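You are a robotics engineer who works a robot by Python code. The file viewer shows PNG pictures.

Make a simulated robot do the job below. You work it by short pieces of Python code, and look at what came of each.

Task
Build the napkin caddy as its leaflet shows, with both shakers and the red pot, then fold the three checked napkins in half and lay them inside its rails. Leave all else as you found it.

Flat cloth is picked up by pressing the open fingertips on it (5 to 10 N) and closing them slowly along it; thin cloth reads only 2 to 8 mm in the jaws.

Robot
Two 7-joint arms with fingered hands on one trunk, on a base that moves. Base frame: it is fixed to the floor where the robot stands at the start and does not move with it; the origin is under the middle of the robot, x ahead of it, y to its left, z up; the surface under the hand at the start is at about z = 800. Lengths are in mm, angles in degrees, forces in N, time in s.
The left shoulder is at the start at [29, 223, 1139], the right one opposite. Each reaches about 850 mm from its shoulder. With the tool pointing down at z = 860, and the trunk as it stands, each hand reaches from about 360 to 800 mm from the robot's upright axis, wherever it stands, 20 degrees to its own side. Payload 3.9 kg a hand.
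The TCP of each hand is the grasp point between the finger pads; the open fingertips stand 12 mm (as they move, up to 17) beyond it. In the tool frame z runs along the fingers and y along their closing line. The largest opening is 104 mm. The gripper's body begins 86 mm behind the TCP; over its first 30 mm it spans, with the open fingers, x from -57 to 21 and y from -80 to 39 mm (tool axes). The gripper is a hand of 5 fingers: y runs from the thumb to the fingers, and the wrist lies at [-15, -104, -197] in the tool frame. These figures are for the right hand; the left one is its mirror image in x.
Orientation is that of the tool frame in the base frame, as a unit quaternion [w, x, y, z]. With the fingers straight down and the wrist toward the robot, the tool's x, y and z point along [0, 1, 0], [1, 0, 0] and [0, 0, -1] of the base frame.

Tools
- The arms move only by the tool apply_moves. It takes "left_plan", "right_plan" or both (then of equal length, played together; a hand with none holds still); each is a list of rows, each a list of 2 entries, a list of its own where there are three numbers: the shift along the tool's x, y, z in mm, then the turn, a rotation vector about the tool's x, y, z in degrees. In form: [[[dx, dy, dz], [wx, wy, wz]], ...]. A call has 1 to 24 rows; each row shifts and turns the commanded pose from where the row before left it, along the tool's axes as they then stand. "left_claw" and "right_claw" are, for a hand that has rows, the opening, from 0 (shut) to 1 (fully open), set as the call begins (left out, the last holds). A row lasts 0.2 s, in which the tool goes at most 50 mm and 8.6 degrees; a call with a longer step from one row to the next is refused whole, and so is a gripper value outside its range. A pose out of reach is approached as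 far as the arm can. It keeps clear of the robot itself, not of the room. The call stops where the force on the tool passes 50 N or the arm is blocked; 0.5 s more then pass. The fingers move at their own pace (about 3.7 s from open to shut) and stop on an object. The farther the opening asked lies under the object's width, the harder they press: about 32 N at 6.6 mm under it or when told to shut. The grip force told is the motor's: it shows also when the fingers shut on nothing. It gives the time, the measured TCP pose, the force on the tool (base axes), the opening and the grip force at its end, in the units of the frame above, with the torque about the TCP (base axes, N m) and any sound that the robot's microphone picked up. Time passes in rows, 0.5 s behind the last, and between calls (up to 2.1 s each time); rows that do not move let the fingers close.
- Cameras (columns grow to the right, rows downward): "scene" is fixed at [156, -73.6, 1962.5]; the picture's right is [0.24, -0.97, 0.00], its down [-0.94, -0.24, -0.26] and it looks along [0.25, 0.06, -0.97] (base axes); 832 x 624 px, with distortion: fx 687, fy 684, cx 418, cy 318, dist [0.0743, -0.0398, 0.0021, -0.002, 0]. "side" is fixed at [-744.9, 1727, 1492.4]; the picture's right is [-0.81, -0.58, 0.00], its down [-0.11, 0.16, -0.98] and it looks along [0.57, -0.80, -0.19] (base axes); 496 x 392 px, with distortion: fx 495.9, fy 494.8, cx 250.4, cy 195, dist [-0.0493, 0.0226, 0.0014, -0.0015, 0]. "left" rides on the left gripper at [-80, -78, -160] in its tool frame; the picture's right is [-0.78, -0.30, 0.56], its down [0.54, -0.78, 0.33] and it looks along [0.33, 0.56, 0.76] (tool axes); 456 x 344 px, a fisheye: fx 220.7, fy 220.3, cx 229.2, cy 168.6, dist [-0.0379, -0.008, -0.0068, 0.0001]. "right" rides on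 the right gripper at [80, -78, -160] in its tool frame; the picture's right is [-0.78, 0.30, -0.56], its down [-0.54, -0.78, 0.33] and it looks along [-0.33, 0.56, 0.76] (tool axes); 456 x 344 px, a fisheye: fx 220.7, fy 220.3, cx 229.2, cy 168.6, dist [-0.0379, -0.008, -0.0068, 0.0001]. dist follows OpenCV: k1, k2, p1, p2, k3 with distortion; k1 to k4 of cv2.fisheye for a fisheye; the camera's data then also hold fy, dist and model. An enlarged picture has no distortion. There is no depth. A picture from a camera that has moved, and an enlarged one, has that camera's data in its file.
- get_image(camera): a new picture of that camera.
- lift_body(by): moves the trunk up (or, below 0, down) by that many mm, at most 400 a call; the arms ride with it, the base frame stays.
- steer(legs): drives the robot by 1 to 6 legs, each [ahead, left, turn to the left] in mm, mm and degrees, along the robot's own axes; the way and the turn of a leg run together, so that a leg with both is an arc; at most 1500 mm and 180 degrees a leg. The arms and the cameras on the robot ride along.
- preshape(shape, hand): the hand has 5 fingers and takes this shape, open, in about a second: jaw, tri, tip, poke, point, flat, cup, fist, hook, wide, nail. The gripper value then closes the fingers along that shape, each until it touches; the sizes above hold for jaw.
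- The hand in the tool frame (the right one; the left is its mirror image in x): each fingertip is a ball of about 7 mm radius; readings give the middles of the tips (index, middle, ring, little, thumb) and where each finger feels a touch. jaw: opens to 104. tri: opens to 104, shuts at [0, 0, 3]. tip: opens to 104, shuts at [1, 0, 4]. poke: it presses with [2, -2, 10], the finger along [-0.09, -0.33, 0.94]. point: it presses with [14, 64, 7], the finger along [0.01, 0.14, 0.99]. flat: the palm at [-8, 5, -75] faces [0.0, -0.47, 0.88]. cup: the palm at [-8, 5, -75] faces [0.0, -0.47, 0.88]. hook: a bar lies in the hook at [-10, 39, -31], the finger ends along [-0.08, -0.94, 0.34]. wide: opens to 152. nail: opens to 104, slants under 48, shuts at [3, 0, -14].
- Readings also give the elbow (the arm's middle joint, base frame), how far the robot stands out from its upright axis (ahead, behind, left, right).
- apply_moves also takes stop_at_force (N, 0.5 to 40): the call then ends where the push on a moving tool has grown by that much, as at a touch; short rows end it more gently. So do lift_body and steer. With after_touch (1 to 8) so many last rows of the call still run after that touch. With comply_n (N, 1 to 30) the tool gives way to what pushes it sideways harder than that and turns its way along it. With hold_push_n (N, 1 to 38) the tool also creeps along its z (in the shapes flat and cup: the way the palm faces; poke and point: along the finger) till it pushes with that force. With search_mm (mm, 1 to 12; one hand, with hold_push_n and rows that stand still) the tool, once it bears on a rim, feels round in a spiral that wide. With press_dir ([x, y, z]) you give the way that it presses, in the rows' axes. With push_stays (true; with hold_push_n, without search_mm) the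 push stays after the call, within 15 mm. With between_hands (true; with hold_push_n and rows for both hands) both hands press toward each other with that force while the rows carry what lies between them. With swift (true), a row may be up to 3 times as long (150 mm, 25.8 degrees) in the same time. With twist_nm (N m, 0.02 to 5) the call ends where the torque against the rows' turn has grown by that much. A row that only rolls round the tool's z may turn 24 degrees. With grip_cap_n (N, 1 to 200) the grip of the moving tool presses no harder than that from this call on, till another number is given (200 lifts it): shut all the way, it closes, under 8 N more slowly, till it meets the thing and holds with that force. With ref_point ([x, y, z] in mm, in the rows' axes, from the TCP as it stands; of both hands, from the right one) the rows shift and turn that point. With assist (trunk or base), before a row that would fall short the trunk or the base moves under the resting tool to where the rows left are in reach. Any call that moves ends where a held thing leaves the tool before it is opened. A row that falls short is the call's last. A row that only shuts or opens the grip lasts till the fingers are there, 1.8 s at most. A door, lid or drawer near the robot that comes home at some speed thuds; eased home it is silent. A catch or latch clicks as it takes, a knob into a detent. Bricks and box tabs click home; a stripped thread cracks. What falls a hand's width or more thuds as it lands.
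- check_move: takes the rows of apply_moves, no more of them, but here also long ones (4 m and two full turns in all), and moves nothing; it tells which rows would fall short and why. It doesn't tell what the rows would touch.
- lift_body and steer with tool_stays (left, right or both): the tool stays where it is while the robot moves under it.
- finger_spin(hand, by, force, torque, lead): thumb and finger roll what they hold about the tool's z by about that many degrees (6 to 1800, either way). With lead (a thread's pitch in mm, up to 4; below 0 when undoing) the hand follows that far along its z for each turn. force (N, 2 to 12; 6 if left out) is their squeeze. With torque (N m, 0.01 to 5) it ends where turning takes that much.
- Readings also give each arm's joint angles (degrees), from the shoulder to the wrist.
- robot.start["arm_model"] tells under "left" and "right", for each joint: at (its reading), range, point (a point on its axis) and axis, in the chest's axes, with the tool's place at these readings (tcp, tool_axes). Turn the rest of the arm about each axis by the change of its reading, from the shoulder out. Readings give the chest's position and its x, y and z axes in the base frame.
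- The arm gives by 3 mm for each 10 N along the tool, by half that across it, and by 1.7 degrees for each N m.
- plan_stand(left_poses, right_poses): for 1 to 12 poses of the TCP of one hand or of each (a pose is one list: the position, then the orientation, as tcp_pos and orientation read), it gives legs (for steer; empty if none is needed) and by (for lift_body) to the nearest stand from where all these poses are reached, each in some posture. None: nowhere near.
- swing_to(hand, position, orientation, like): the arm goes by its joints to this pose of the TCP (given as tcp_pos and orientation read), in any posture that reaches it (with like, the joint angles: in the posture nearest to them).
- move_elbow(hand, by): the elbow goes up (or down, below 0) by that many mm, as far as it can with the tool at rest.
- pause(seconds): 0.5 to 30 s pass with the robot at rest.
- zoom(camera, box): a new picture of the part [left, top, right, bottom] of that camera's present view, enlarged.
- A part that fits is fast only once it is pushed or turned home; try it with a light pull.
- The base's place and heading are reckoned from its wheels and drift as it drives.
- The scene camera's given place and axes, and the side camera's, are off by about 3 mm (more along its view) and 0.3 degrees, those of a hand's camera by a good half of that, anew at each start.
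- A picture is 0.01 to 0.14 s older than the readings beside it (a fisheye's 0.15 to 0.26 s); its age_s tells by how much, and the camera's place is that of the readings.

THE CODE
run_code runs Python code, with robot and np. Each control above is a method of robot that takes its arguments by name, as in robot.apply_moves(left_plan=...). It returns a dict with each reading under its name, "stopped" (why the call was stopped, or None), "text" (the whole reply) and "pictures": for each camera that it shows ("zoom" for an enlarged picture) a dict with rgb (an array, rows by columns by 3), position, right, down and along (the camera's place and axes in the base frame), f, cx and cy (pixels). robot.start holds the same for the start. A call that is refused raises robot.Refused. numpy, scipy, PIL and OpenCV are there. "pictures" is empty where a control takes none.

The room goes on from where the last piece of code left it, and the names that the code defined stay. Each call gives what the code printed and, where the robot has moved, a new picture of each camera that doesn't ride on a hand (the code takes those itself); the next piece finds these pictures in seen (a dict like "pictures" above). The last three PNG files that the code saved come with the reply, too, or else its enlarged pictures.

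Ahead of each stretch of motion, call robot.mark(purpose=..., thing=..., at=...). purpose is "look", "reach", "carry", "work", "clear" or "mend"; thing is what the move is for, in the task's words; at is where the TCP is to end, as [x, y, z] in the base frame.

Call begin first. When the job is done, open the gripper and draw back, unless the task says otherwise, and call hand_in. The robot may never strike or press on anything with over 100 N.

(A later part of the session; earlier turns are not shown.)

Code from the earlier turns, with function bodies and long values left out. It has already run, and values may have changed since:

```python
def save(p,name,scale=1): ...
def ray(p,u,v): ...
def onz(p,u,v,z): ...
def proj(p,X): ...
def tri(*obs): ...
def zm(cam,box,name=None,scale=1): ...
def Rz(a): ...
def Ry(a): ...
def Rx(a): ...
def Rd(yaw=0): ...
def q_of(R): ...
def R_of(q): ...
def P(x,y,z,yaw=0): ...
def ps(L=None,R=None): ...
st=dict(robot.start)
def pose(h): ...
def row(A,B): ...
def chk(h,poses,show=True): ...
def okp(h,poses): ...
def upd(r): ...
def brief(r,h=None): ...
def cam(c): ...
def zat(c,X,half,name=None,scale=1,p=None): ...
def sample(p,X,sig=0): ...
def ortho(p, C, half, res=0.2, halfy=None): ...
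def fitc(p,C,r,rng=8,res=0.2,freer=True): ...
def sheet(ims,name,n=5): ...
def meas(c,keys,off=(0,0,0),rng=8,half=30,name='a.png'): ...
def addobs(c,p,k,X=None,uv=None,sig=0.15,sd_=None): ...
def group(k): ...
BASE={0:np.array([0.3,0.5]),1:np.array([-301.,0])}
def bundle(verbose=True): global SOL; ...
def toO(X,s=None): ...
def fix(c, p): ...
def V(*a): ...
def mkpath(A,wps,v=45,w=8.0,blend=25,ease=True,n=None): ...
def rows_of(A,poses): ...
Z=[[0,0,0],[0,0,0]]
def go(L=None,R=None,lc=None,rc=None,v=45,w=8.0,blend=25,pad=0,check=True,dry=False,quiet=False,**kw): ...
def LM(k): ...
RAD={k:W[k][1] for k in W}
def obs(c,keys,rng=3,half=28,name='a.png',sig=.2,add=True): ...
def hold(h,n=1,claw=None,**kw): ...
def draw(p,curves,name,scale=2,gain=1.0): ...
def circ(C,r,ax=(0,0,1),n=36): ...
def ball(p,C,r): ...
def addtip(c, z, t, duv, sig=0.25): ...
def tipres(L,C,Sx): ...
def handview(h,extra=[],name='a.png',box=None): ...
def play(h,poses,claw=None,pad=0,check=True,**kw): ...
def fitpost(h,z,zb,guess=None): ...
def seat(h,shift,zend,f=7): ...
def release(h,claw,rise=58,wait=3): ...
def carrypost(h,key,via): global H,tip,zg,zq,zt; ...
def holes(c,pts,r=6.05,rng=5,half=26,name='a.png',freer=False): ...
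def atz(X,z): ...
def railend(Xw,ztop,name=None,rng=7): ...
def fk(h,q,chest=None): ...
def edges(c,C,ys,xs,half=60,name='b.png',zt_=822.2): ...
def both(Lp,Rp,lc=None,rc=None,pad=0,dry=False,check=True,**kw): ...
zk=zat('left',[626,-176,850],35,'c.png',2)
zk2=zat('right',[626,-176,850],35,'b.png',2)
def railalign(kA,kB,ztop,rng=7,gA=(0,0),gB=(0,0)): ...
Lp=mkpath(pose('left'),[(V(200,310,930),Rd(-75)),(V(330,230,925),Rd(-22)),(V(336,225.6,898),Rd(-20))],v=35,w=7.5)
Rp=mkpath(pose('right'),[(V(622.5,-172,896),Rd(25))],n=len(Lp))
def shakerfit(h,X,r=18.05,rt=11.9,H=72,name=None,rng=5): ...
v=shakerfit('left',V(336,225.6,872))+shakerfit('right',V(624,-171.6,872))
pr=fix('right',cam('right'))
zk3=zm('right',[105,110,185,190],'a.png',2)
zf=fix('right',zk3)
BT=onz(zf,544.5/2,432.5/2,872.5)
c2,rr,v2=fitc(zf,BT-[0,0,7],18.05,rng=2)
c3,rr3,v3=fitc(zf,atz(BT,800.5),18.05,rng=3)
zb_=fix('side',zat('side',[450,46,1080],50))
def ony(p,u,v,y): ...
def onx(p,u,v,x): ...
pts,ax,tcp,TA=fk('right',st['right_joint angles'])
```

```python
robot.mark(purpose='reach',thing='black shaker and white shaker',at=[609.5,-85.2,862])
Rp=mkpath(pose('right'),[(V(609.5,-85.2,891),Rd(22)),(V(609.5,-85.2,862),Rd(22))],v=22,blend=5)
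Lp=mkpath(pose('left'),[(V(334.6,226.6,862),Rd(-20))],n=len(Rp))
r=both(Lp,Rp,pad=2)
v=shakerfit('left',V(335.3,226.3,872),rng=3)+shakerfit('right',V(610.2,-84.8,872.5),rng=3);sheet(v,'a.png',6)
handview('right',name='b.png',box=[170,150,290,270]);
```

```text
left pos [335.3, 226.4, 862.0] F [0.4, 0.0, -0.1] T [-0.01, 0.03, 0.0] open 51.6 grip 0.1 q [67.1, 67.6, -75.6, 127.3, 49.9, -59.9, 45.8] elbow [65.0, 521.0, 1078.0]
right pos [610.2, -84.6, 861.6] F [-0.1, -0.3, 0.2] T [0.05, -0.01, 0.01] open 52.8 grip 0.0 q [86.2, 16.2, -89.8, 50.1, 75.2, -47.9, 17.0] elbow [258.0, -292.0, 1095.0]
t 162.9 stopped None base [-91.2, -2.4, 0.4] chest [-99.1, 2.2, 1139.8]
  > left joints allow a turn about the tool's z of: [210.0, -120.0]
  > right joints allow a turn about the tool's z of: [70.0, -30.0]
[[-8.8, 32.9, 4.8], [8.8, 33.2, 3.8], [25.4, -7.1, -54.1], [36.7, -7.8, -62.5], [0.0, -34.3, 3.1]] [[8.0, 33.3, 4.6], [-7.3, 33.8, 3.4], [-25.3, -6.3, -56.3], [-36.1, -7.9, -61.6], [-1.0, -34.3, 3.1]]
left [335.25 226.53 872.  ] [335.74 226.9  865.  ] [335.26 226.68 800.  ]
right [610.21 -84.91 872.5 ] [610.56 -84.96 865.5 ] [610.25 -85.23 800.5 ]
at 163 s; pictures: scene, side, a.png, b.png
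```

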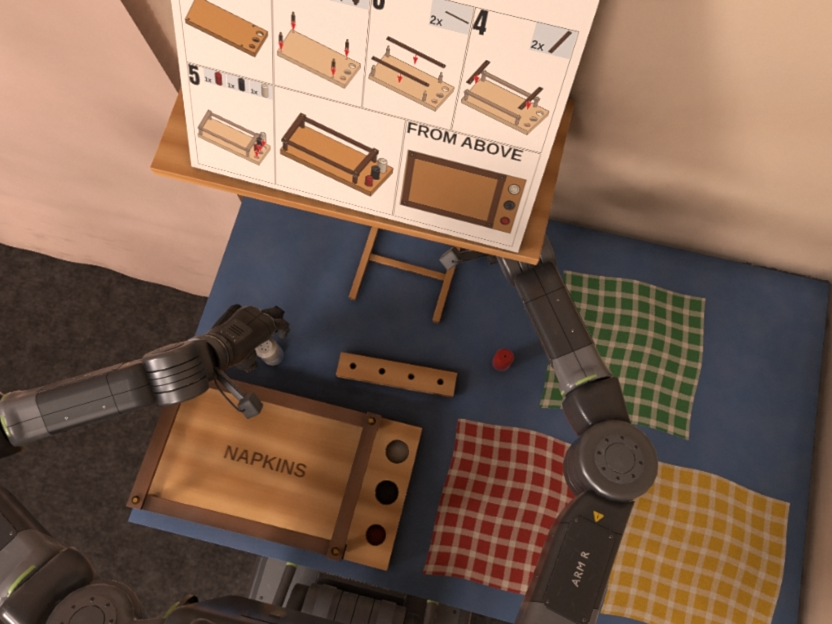

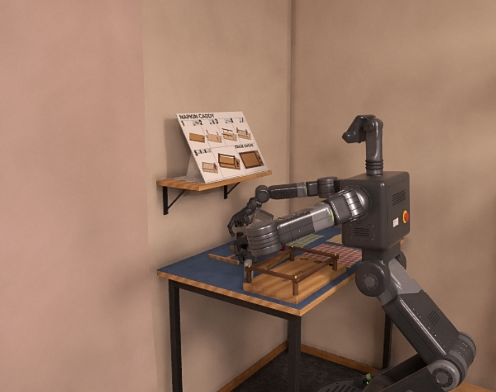

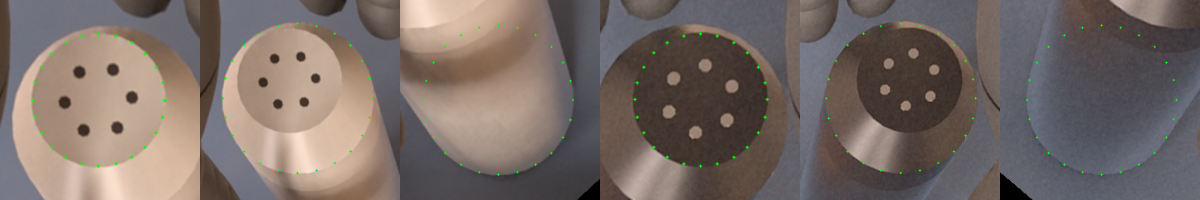

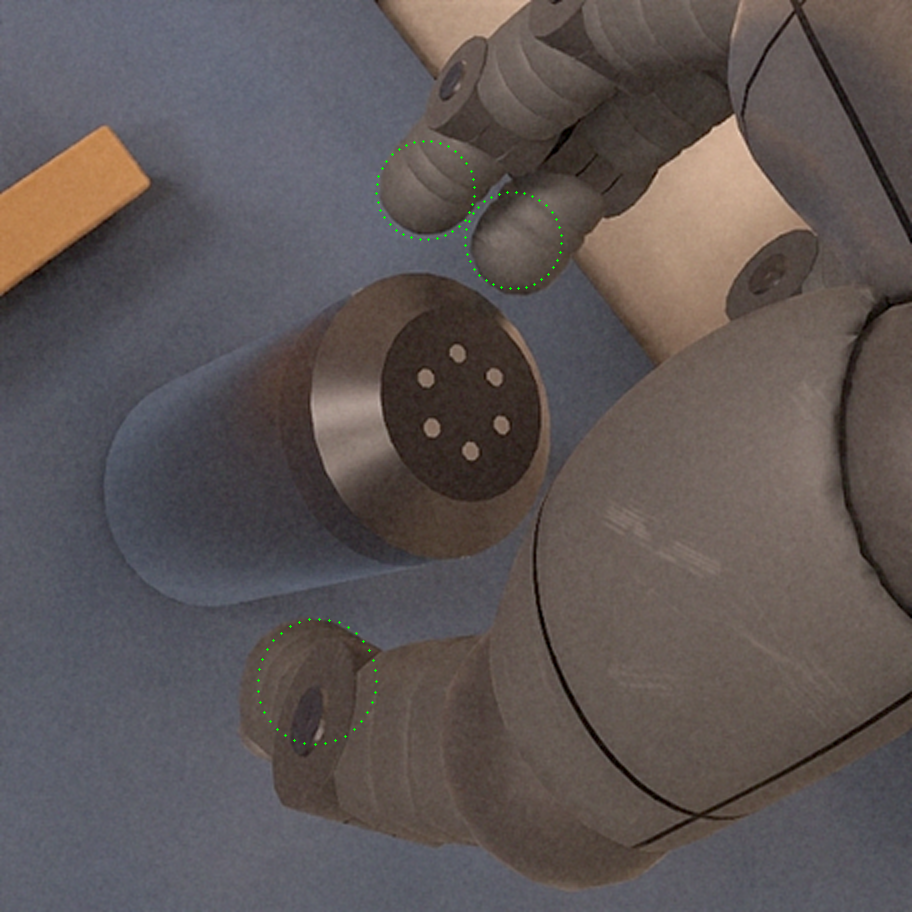

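```python
r=upd(robot.apply_moves(left_plan=[Z]*6,right_plan=[Z]*6,left_claw=0,right_claw=0,grip_cap_n=12));brief(r);print(r['left_touch'],r['right_touch'])
zgR=pose('right')[0][2]-800.5;zgL=pose('left')[0][2]-800
if r['left_opening']>25 and r['right_opening']>25:
    robot.mark(purpose='carry',thing='black shaker',at=[158,-23,877])
    pR,RR=pose('right');pL,RL=pose('left')
    Rp=[(pR+[0,0,dz],RR) for dz in(5,14)]
    Rp+=mkpath(Rp[-1],[(pR+[-50,-2,22],Rd(18)),(V(480,-75,905),Rd(8)),(V(385,-35,922),Rd(0))],v=32)
    Lp=[(pL+[0,0,dz],RL) for dz in(5,14)]
    Lp+=mkpath(Lp[-1],[(pL+[5,0,70],RL),(V(400,226,980),Rd(-20))],n=len(Rp)-2)
    r=both(Lp,Rp)
    print(r['left_wrist_force'],r['right_wrist_force'])
```

```text
left pos [335.4, 226.4, 861.8] F [0.5, 0.1, 0.0] T [0.0, 0.04, 0.0] open 28.4 grip 8.5 q [67.1, 67.6, -75.6, 127.3, 49.8, -59.8, 45.8] elbow [65.0, 521.0, 1078.0]
right pos [610.3, -84.9, 861.4] F [-0.6, -0.2, 0.2] T [0.03, -0.02, 0.0] open 30.4 grip 11.5 q [86.2, 16.3, -89.8, 50.1, 75.3, -47.9, 17.0] elbow [258.0, -292.0, 1095.0]
t 165.7 stopped None base [-91.2, -2.4, 0.4] chest [-99.0, 2.1, 1139.7]
  > left joints allow a turn about the tool's z of: [210.0, -120.0]
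  > right joints allow a turn about the tool's z of: [70.0, -30.0]
[[-6.8, 15.3, 4.3], [5.8, 16.3, 3.9], None, None, [-0.4, -18.1, 3.2]] [[6.4, 17.5, 3.3], [-6.7, 18.5, 3.5], None, None, [-1.4, -16.6, 3.5]]
left pos [399.8, 226.1, 980.2] F [0.5, 0.0, -0.9] T [0.0, 0.07, -0.01] open 27.8 grip 11.8 q [82.0, 59.6, -67.2, 115.0, 69.1, -73.0, 34.3] elbow [115.0, 499.0, 1107.0]
right pos [384.4, -34.6, 921.9] F [-0.5, -0.1, -0.9] T [0.04, -0.05, -0.01] open 30.4 grip 11.9 q [96.0, 26.9, -95.4, 113.6, 52.6, -84.5, 90.7] elbow [243.1, -350.0, 1146.0]
t 168.3 stopped None base [-91.2, -2.4, 0.4] chest [-99.0, 2.2, 1139.1]
  > left joints allow a turn about the tool's z of: [190.0, -160.0]
  > right joints allow a turn about the tool's z of: [100.0, -230.0]
[[-7.4, 20.1, 3.7], [8.6, 20.8, 3.4], [24.8, -3.4, -65.3], [37.0, -5.6, -71.4], [0.0, -24.2, 3.2]] [[9.2, 21.7, 4.3], [-9.6, 23.5, 3.0], [-24.6, -3.7, -65.8], [-36.8, -4.5, -70.7], [-0.7, -22.1, 2.6]]
[0.5, 0.0, -0.9] [-0.5, -0.1, -0.9]
at 168 s; pictures: scene, side
```

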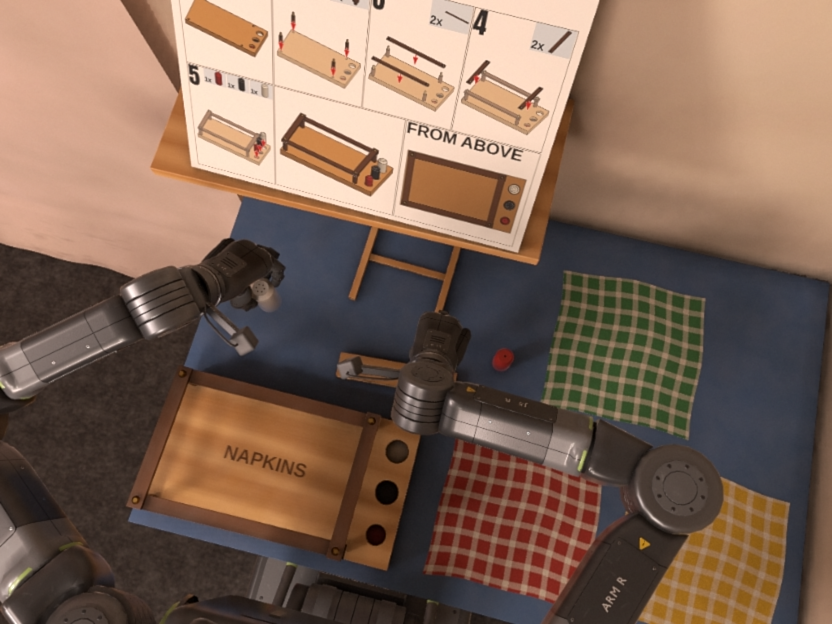

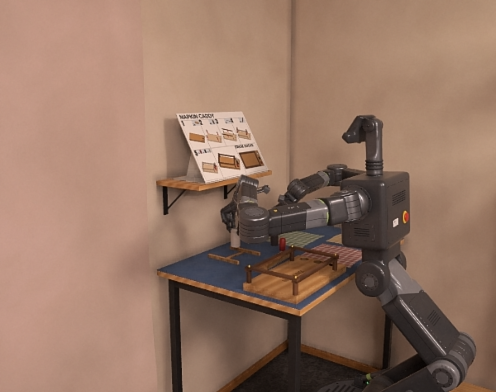

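```python
r=upd(robot.steer(legs=[[-212,0,0]]));brief(r)
stand=5;BASE[5]=np.array(r['robot x, y, heading'][:2]);SOL['S'][5]=SOL['S'][2].copy()
H=LM('PB')+[1.5,0,0];print(H)
r=go(R=[(V(H[0],H[1],905),Rd(0))],v=18,pad=3)
def pocketalign(h,key,zg,r=18.05,rt=11.9,Hh=72):
    p0,_=pose(h);X=atz(p0,p0[2]-zg+Hh);z=fix(h,zm(h,[155,150,295,290] if h=='right' else [163,150,303,290]))
    c1,_,v1=fitc(z,X,rt,rng=4,freer=False);c3,_,v3=fitc(z,X-[0,0,Hh],r,rng=6,freer=False)
    Hp=atz(LM(key)+[1,0,0],830);c,_,v=fitc(z,Hp,RAD[key],rng=5,freer=False)
    print('top',c1,'bottom',c3,'tilt',np.degrees((c1-c3)[:2]/Hh),'pocket',c,'shift',(c-c3)[:2]);sheet([v1,v3,v],'c.png',3)
    draw(z,[circ(c1,rt),circ(c3,r,n=60),circ(c,RAD[key],n=60)],'a.png')
    zq=fix('side',zat('side',atz(Hp,865),26));draw(zq,[circ(c1,rt),circ(c3,r,n=60),circ(c,RAD[key],n=60)],'b.png')
    return c1,c3,c
c1,c3,c=pocketalign('right','PB',zgR)
```

```text
left pos [186.8, 225.8, 979.7] F [0.6, 0.2, -0.7] T [-0.01, 0.08, -0.02] open 28.1 grip 12.5 q [81.8, 59.8, -67.1, 114.9, 69.1, -72.4, 34.3] elbow [-101.0, 498.0, 1106.0]
right pos [172.9, -35.1, 921.8] F [-0.3, -0.2, -1.3] T [0.04, -0.06, 0.0] open 29.9 grip 12.0 q [96.0, 26.9, -95.4, 113.5, 52.5, -84.4, 90.5] elbow [31.0, -351.0, 1146.0]
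t 170.6 stopped None base [-302.8, 1.6, 0.8] chest [-311.5, -0.4, 1139.1]
[159.29 -22.82 831.66]
right pos [158.8, -22.6, 905.2] F [-0.3, -0.3, -1.1] T [0.07, -0.06, 0.01] open 29.9 grip 11.8 q [94.0, 24.7, -96.4, 114.7, 50.1, -85.7, 93.9] elbow [36.0, -340.0, 1135.0]
t 171.9 stopped None base [-302.7, 1.6, 0.8] chest [-311.5, -0.3, 1139.1]
  > right joints allow a turn about the tool's z of: [100.0, -230.0]
top [159.55 -23.75 916.3 ] bottom [153.22 -18.56 844.3 ] tilt [ 5.04 -4.13] pocket [157.98 -23.61 830.  ] shift [ 4.76 -5.05]
at 172 s; pictures: scene, side, c.png, a.png, b.png
```

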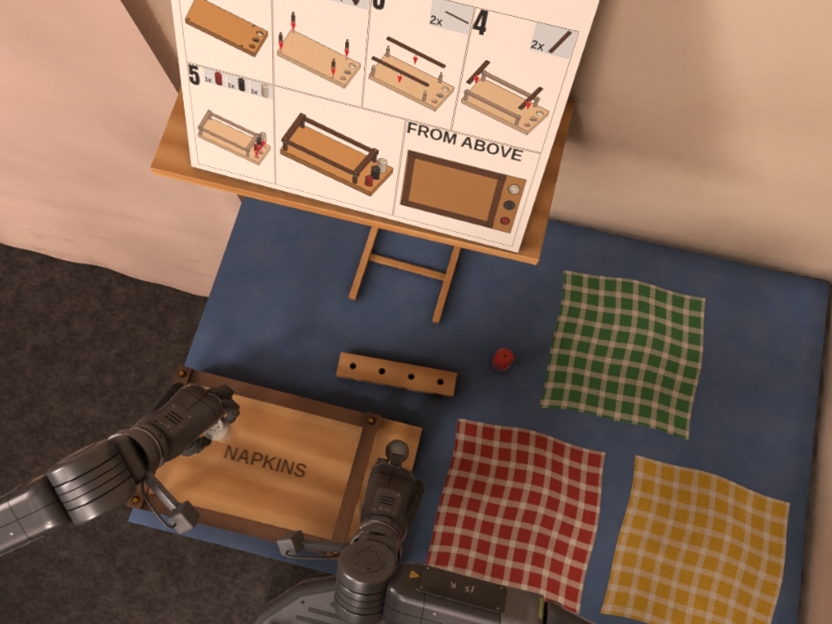

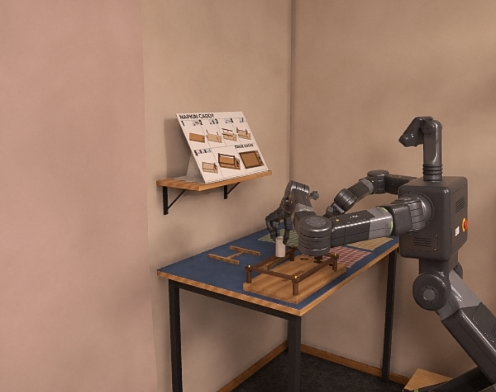

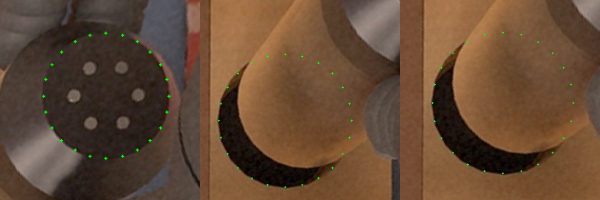

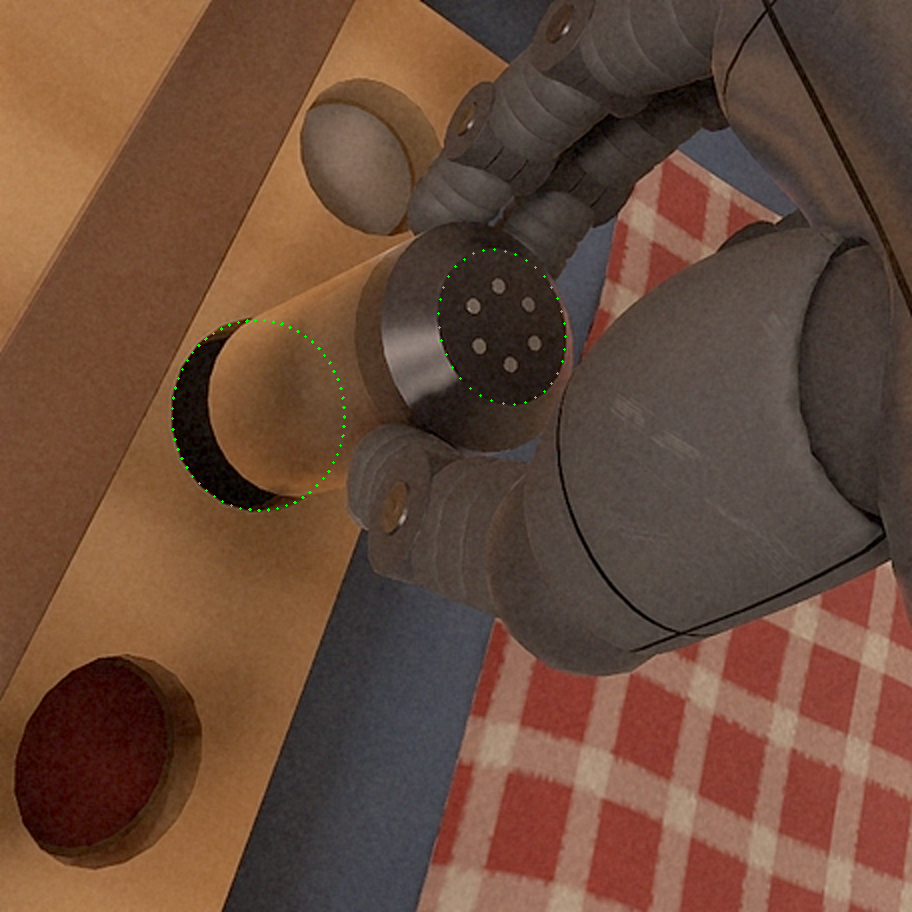

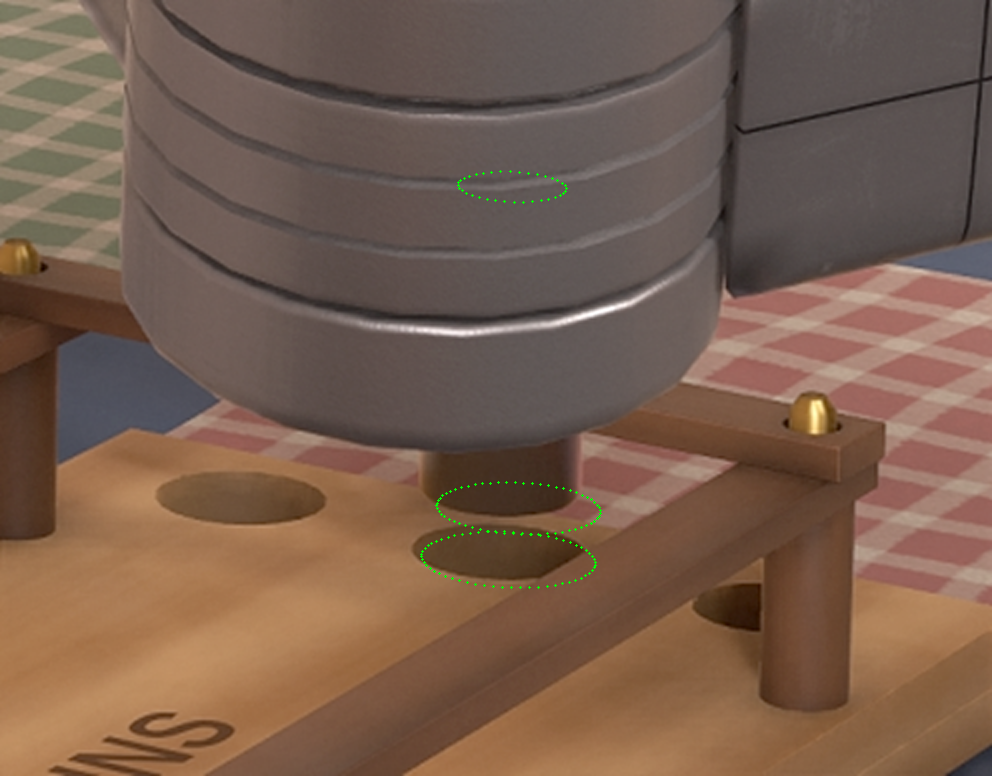

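```python
p0,R_=pose('right');t=p0+[-.5,.4,0]
r=play('right',[(atz(t,z),R_) for z in(900,895,891,887,883,880,877.5,875,873,871)],stop_at_force=4)
zq=zat('side',[158,-23,860],26,'b.png',2);handview('right',box=[155,150,295,290]);
```

```text
right pos [158.3, -22.5, 877.1] F [-0.4, -0.2, 0.9] T [0.07, -0.04, 0.01] open 29.9 grip 11.5 q [90.8, 24.5, -98.2, 113.9, 46.1, -84.4, 94.9] elbow [36.0, -338.0, 1117.0]
t 174.4 stopped stopped in row 10 (right hand): the force on the tool changed by as much as was asked; the commanded pose now lies on the row's line, as far along as the tool got base [-302.7, 1.6, 0.8] chest [-311.8, -0.2, 1139.1]
  > right joints allow a turn about the tool's z of: [90.0, -230.0]
  > stopped in row 10 (right hand): the force on the tool changed by as much as was asked; the commanded pose now lies on the row's line, as far along as the tool got
[[8.3, 22.3, 3.8], [-8.5, 21.8, 3.4], [-24.6, -3.7, -65.8], [-36.8, -4.5, -70.7], [-0.7, -22.1, 2.6]]
at 174 s; pictures: scene, side, b.png, a.png
```

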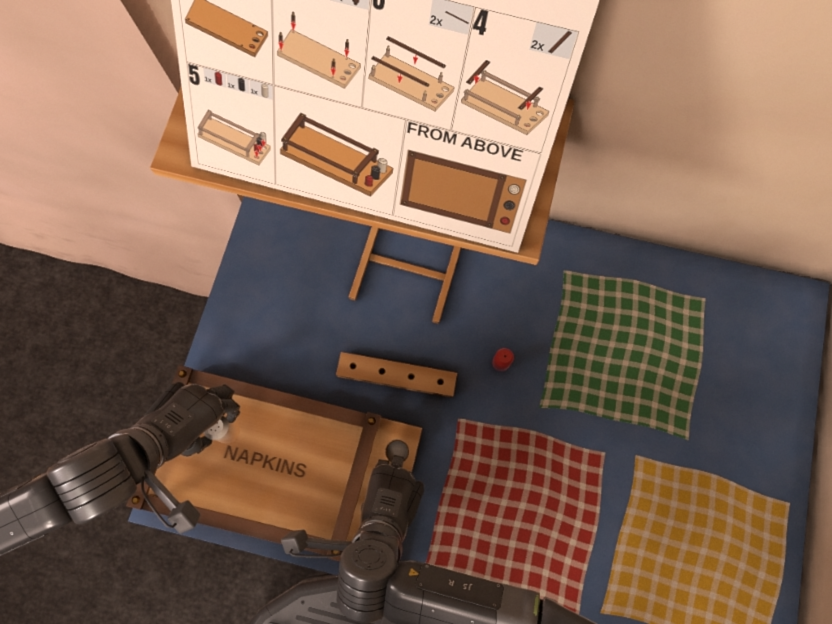

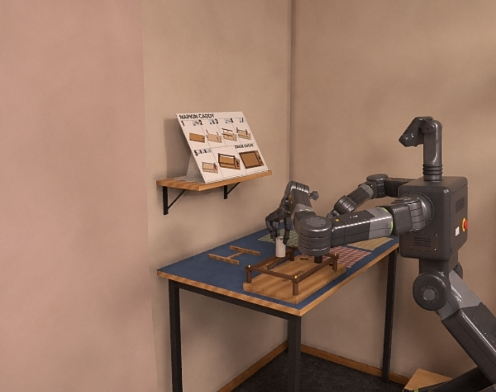

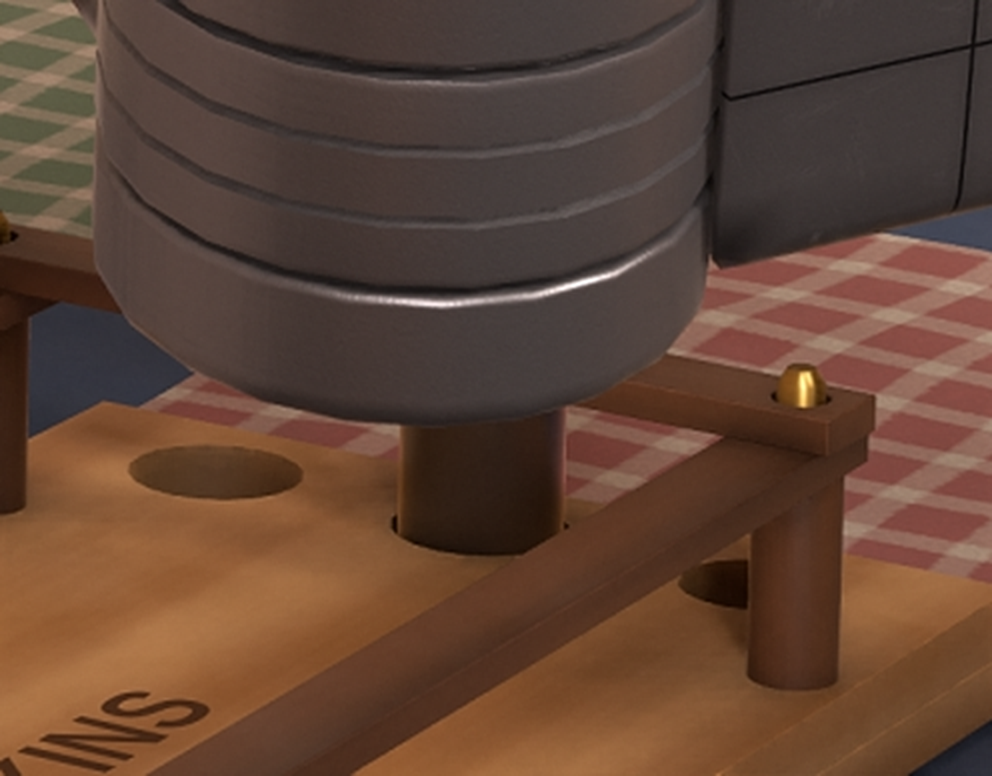

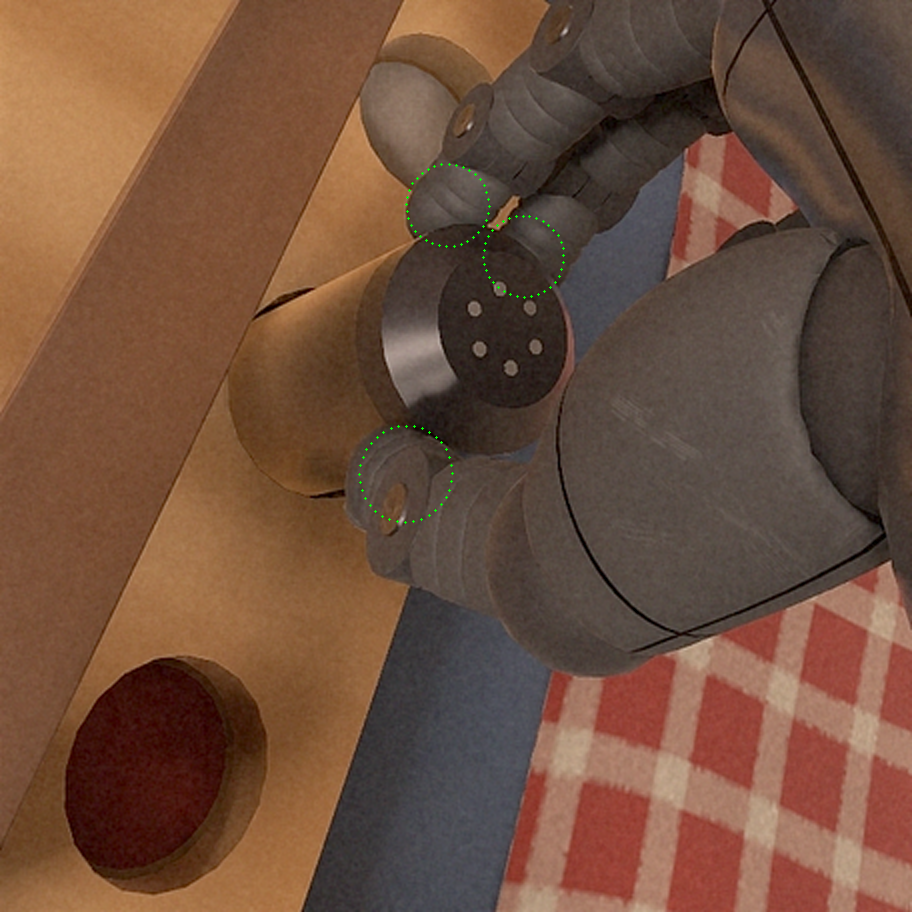

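```python
robot.mark(purpose='clear',thing='black shaker',at=[158,-23,912])
p0,R_=pose('right')
r=play('right',[(p0+[0,0,dz],R_) for dz in(0,0,0,12,32)],claw=0.45,pad=1)
robot.mark(purpose='carry',thing='white shaker',at=[224,-23,877])
p0,R_=pose('right');RP=V(414.5,-157.7,858)
Rp=mkpath(pose('right'),[(p0+[30,-35,10],Rd(0)),(V(390,-155,905),Rd(0)),(V(RP[0]-.8,RP[1],883),Rd(0))],v=35)
Lp=[pose('left')]*3+mkpath(pose('left'),[(V(215,60,978),Rd(-20)),(V(226,-28,972),Rd(-20)),(V(224.2,-23.3,906),Rd(-20))],v=32,blend=14)
r=both(Lp,Rp,pad=3)
c1,c3,c=pocketalign('left','PW',zgL)
```

```text
right pos [158.5, -22.7, 908.8] F [-0.3, -0.2, -0.4] T [0.06, -0.08, 0.01] open 46.7 grip 0.1 q [93.4, 24.9, -95.1, 114.8, 50.1, -86.7, 93.2] elbow [36.0, -340.0, 1132.0]
t 176.7 stopped None base [-302.7, 1.6, 0.8] chest [-311.8, -0.3, 1139.1]
  > right joints allow a turn about the tool's z of: [100.0, -230.0]
[[7.9, 29.7, 4.6], [-9.2, 30.1, 4.0], [-23.8, -6.4, -56.2], [-36.8, -7.6, -61.9], [-0.4, -32.0, 4.0]]
left pos [224.5, -23.7, 906.1] F [0.5, -0.1, -0.6] T [0.04, 0.08, 0.0] open 27.3 grip 12.2 q [80.6, 18.7, -78.8, 96.5, 47.5, -76.6, 56.5] elbow [32.0, 312.0, 1067.0]
right pos [413.2, -158.1, 882.2] F [-0.4, -0.2, 0.0] T [0.05, -0.07, 0.01] open 47.0 grip 0.1 q [89.5, 21.1, -92.1, 53.1, 65.3, -54.5, 41.9] elbow [42.0, -320.0, 1111.0]
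t 181.2 stopped None base [-302.7, 1.6, 0.8] chest [-310.1, -2.0, 1138.3]
  > left joints allow a turn about the tool's z of: [130.0, -120.0]
  > right joints allow a turn about the tool's z of: [50.0, -40.0]
[[-7.9, 20.2, 4.8], [9.4, 20.9, 3.7], [24.8, -3.4, -65.3], [37.0, -5.6, -71.4], [-1.3, -24.3, 3.5]] [[7.9, 29.7, 4.6], [-9.2, 30.1, 4.0], [-23.8, -6.4, -56.2], [-36.8, -7.6, -61.9], [-0.4, -32.0, 4.0]]
top [223.85 -23.98 916.3 ] bottom [224.46 -24.15 844.3 ] tilt [-0.48  0.13] pocket [224.27 -23.33 830.  ] shift [-0.18  0.82]
at 181 s; pictures: scene, side, c.png, a.png, b.png
```

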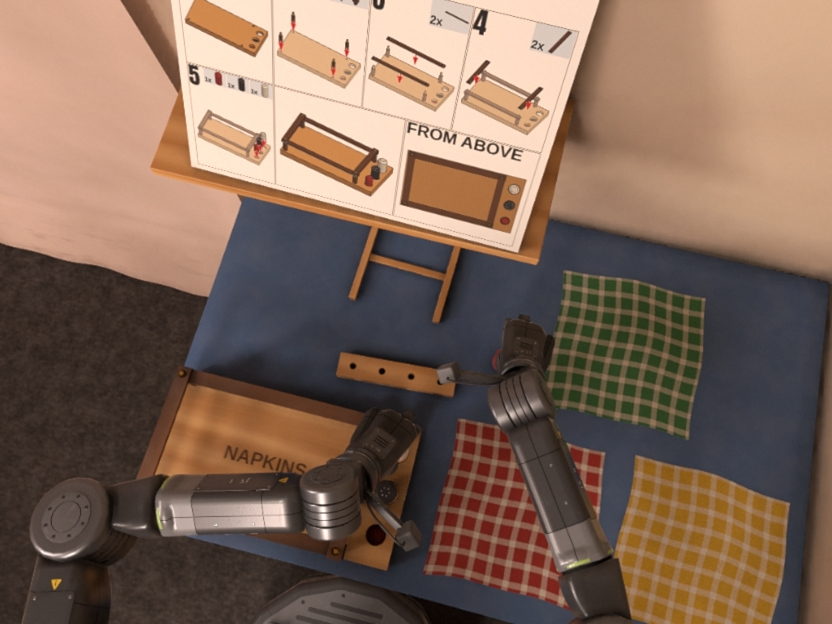

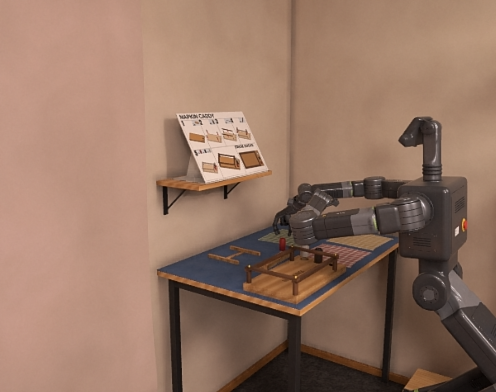

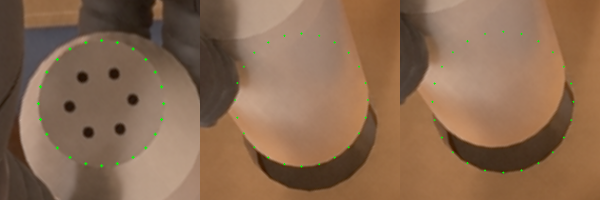

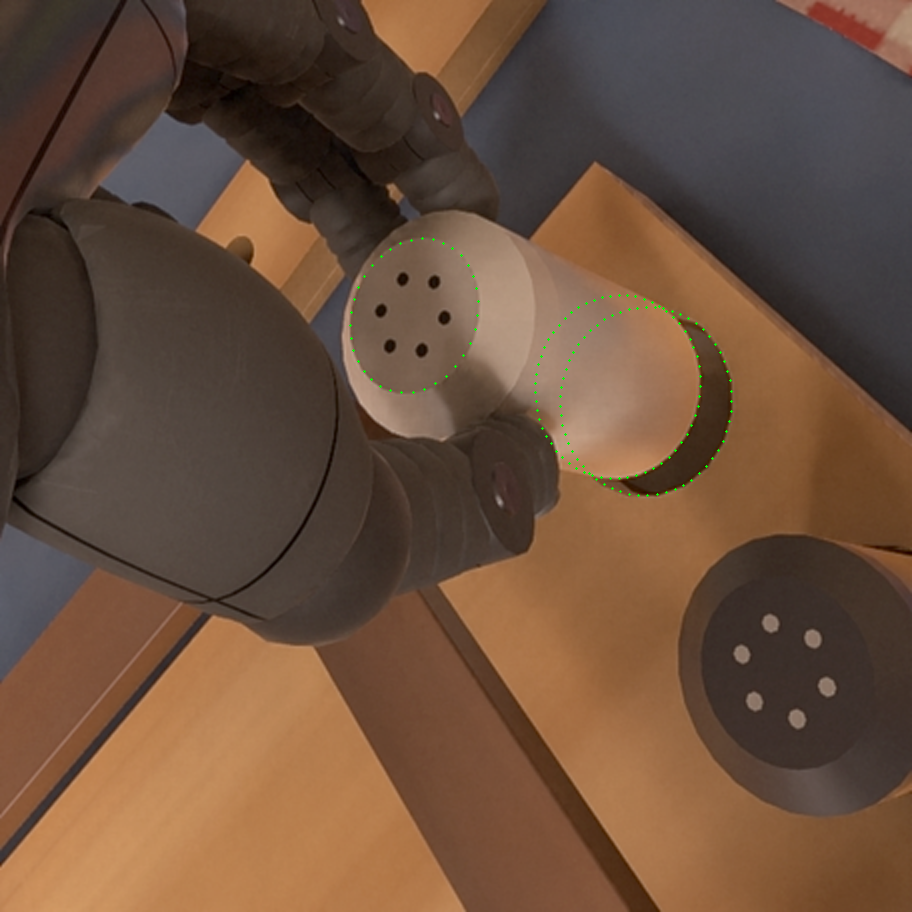

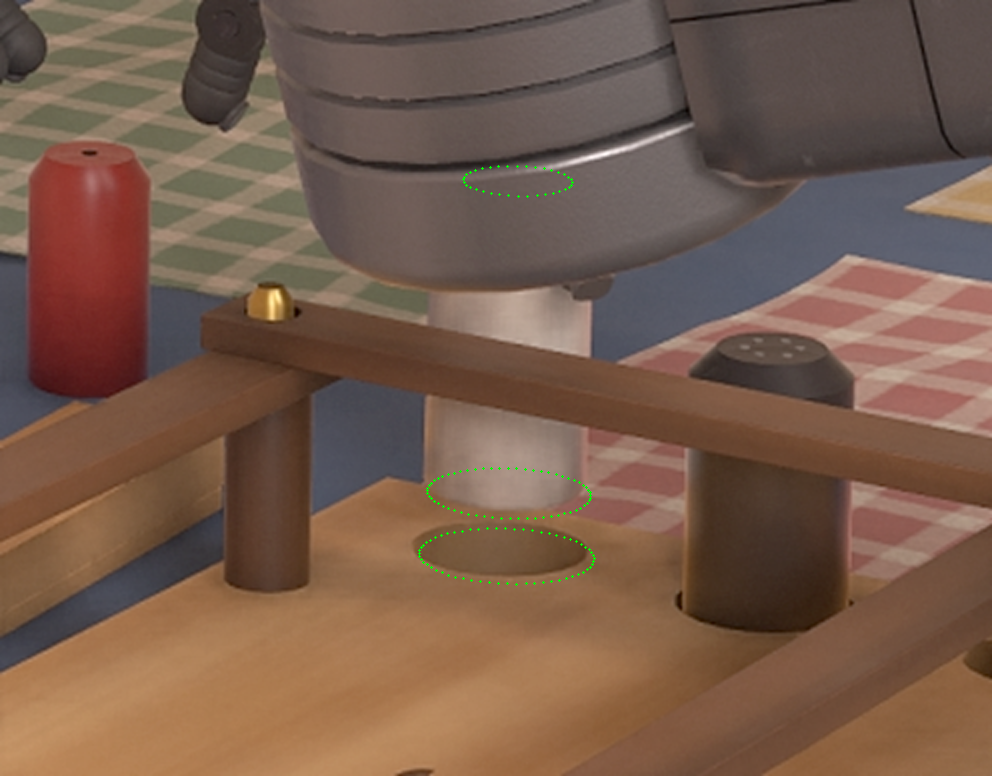

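```python
p0,R_=pose('left');t=p0+[-.1,.8,0]
r=play('left',[(atz(t,z),R_) for z in(901,896,892,888,884,881,878.5,876,874,872)],stop_at_force=4)
zq=zat('side',[224,-23,860],26,'b.png',2)
v=shakerfit('right',V(414.5,-157.7,858),r=15.15,rt=10.7,H=58,rng=4);sheet(v,'a.png',3)
```

```text
left pos [224.1, -22.8, 877.3] F [0.7, -0.4, 1.0] T [0.02, 0.07, 0.0] open 28.7 grip 12.2 q [77.6, 18.8, -80.1, 95.8, 44.4, -74.3, 56.9] elbow [28.0, 313.0, 1050.0]
t 183.8 stopped stopped in row 10 (left hand): the force on the tool changed by as much as was asked; the commanded pose now lies on the row's line, as far along as the tool got base [-302.7, 1.6, 0.8] chest [-310.3, -2.1, 1138.3]
  > left joints allow a turn about the tool's z of: [120.0, -120.0]
  > stopped in row 10 (left hand): the force on the tool changed by as much as was asked; the commanded pose now lies on the row's line, as far along as the tool got
[[-7.9, 20.2, 4.8], [9.4, 20.9, 3.7], [24.8, -3.4, -65.3], [37.0, -5.6, -71.4], [1.5, -24.0, 3.0]]
right [ 415.26 -157.34  858.  ] [ 415.48 -157.39  851.  ] [ 415.08 -157.09  800.  ]
at 184 s; pictures: scene, side, b.png, a.png
```

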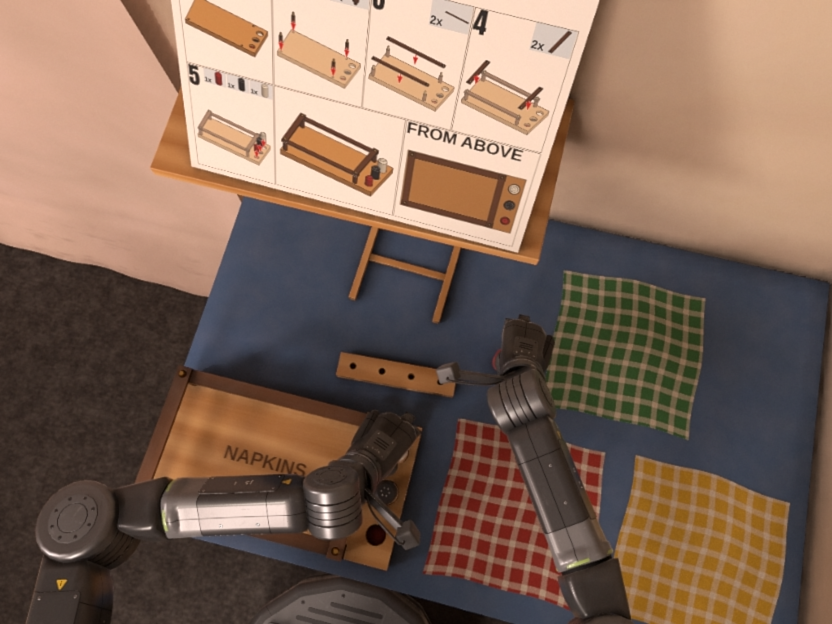

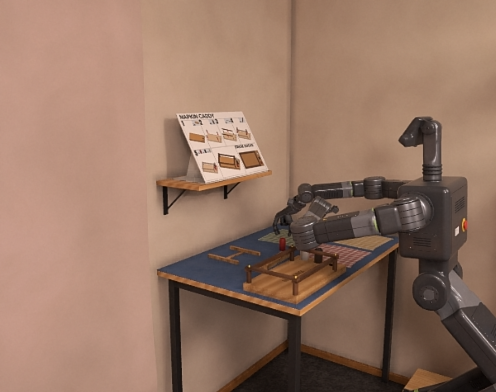

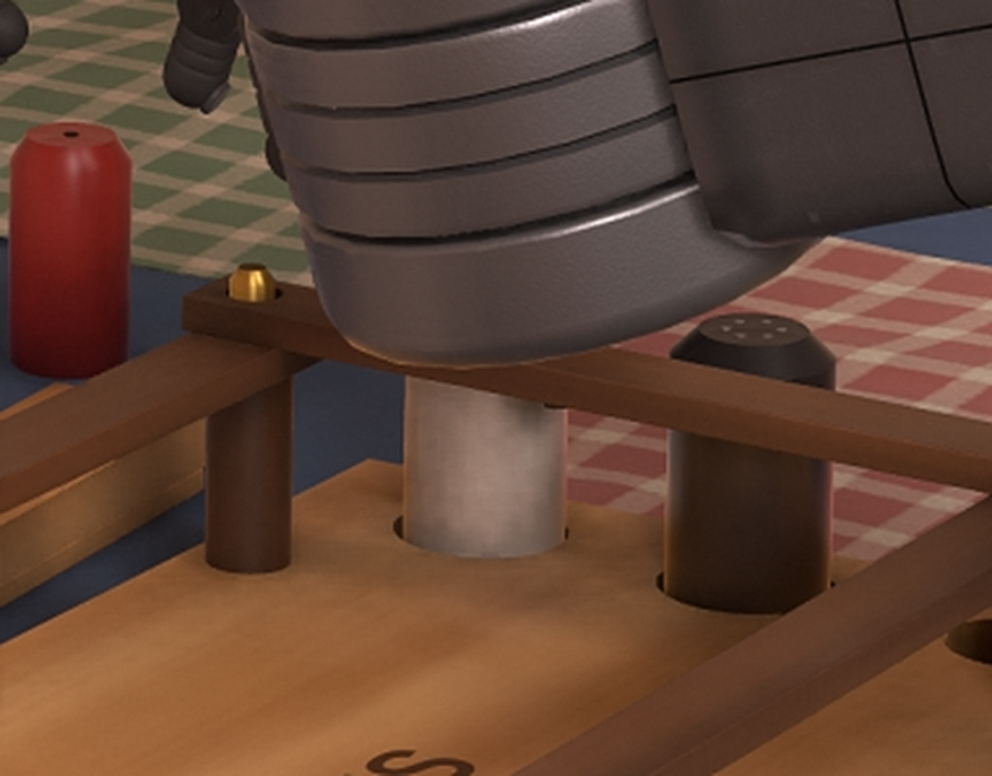

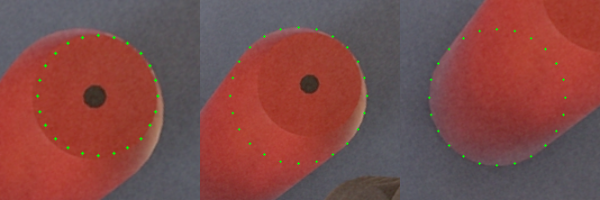

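```python
robot.mark(purpose='clear',thing='white shaker',at=[224,-23,915])
p0,R_=pose('left')
r=play('left',[(p0+[0,0,dz],R_) for dz in(0,0,0,12,36)],claw=0.43,pad=1)
robot.mark(purpose='reach',thing='red pot',at=[414.3,-157.2,849])
p0,R_=pose('left')
Lp=mkpath(pose('left'),[(p0+[0,10,18],R_),(V(250,190,945),Rd(-22))],v=35)
Rp=mkpath(pose('right'),[(V(414.3,-157.2,878),Rd(0)),(V(414.3,-157.2,849),Rd(0))],n=len(Lp),blend=3)
r=both(Lp,Rp)
r=hold('right',6,0.0,grip_cap_n=12);print(r['right_touch'])
zgR=pose('right')[0][2]-800
handview('right',box=[155,150,295,290]);
```

```text
left pos [224.0, -22.9, 912.5] F [0.5, -0.1, 0.1] T [0.01, 0.06, 0.0] open 44.4 grip 0.1 q [80.5, 18.7, -77.6, 96.7, 47.7, -77.7, 55.8] elbow [32.0, 312.0, 1067.0]
t 186.2 stopped None base [-302.7, 1.6, 0.8] chest [-310.2, -2.1, 1138.3]
  > left joints allow a turn about the tool's z of: [130.0, -120.0]
[[-9.0, 30.0, 4.2], [9.0, 28.3, 4.1], [25.0, -7.1, -56.3], [35.8, -8.0, -62.5], [0.0, -30.2, 2.7]]
left pos [249.5, 189.3, 945.7] F [0.4, -0.1, 0.3] T [0.03, 0.06, -0.01] open 44.7 grip 0.1 q [80.2, 48.3, -70.0, 101.1, 65.0, -68.2, 29.8] elbow [-52.0, 457.0, 1089.0]
right pos [414.1, -157.4, 849.9] F [-0.3, -0.3, 0.1] T [0.06, -0.05, 0.01] open 47.0 grip 0.1 q [86.2, 19.8, -92.2, 50.5, 63.6, -51.4, 42.0] elbow [42.0, -313.0, 1094.0]
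t 188.9 stopped None base [-302.7, 1.6, 0.8] chest [-310.6, -1.0, 1139.1]
  > left joints allow a turn about the tool's z of: [120.0, -170.0]
  > right joints allow a turn about the tool's z of: [50.0, -40.0]
[[-9.0, 30.0, 4.2], [9.0, 28.3, 4.1], [25.0, -7.1, -56.3], [35.8, -8.0, -62.5], [0.0, -30.2, 2.7]] [[7.9, 29.7, 4.6], [-9.2, 30.1, 4.0], [-23.8, -6.4, -56.2], [-36.8, -7.6, -61.9], [-0.4, -32.0, 4.0]]
right pos [413.9, -157.4, 849.2] F [-0.2, -0.2, -0.1] T [0.06, -0.05, 0.01] open 21.2 grip 11.5 q [86.2, 19.9, -92.2, 50.5, 63.6, -51.3, 42.0] elbow [42.0, -313.0, 1094.0]
t 191.9 stopped None base [-302.7, 1.6, 0.8] chest [-310.6, -0.9, 1139.1]
  > right joints allow a turn about the tool's z of: [50.0, -40.0]
[[9.2, 18.0, 4.4], [-8.4, 18.0, 3.2], [-24.7, -4.4, -66.0], [-37.1, -5.9, -69.7], [-0.1, -20.5, 3.2]]
[[7.2, 14.0, 4.0], [-6.9, 12.8, 4.1], None, None, [1.4, -15.4, 3.3]]
at 192 s; pictures: scene, side, a.png
```

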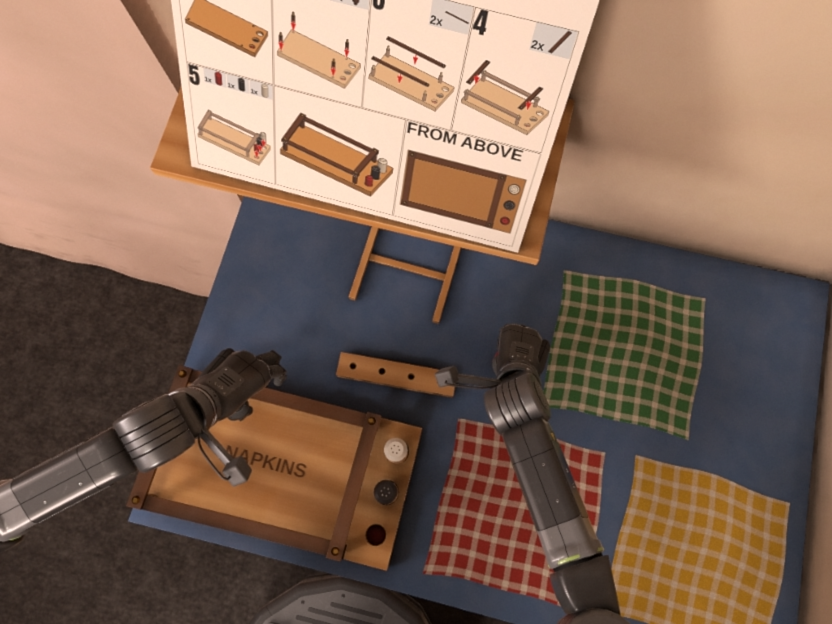

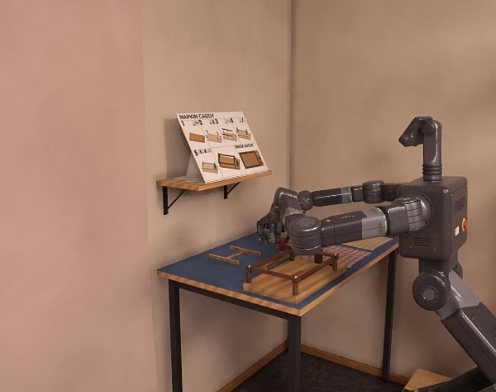

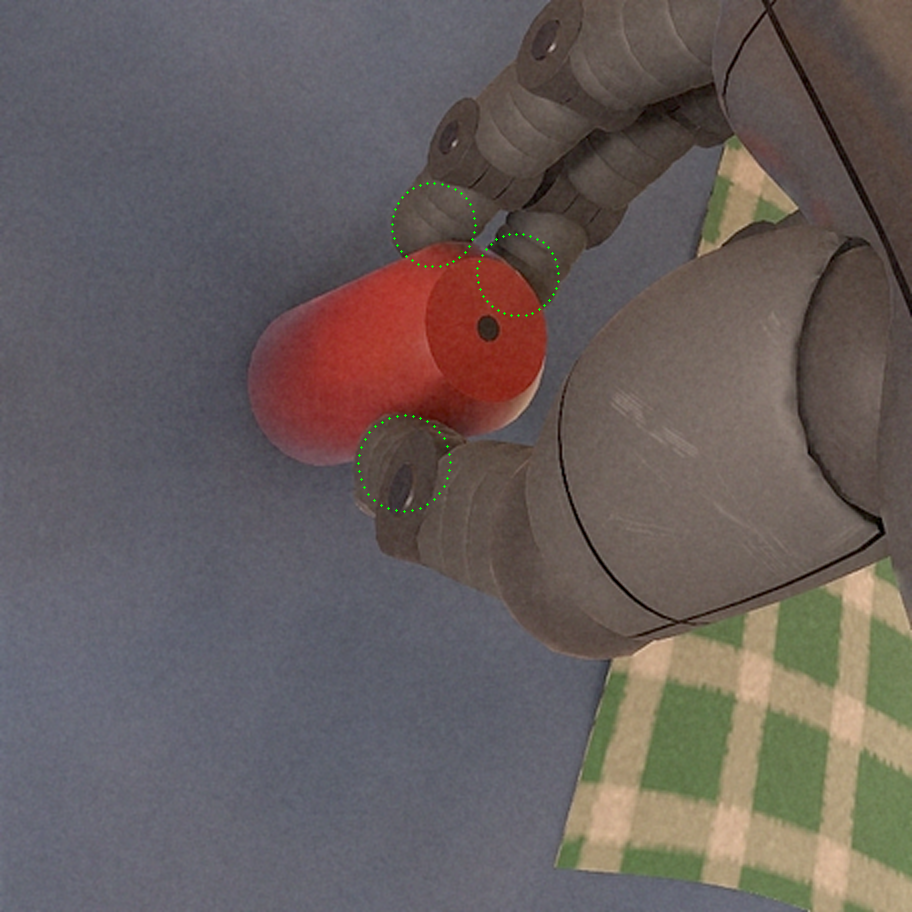

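```python
robot.mark(purpose='carry',thing='red pot',at=[92,-23,865])
p0,R_=pose('right')
Rp=[(p0+[0,0,dz],R_) for dz in(5,15)]
Rp+=mkpath(Rp[-1],[(p0+[-30,0,55],Rd(-2)),(V(130,-105,915),Rd(-16)),(V(93,-35,912),Rd(-20)),(V(92.3,-23.3,894),Rd(-20))],v=40,blend=15)
r=play('right',Rp,pad=3)
if r: c1,c3,c=pocketalign('right','PR',zgR,r=15.15,rt=11.5,Hh=58)
```

```text
right pos [91.4, -24.8, 893.4] F [-0.4, -0.2, -0.4] T [0.05, -0.06, 0.02] open 20.9 grip 12.6 q [96.5, 16.6, -101.4, 122.0, 56.3, -102.0, 125.4] elbow [49.0, -295.0, 1147.0]
t 195.5 stopped None base [-302.7, 1.6, 0.8] chest [-311.5, -0.3, 1138.8]
  > right joints allow a turn about the tool's z of: [50.0, -280.0]
[[9.2, 18.0, 4.4], [-8.4, 18.0, 3.2], [-24.7, -4.4, -66.0], [-36.5, -6.6, -71.1], [-0.1, -20.5, 3.2]]
top [ 91.88 -24.91 902.2 ] bottom [ 92.39 -26.47 844.2 ] tilt [-0.5   1.55] pocket [ 91.69 -22.86 830.  ] shift [-0.7   3.61]
at 195 s; pictures: scene, side, c.png, a.png, b.png
```

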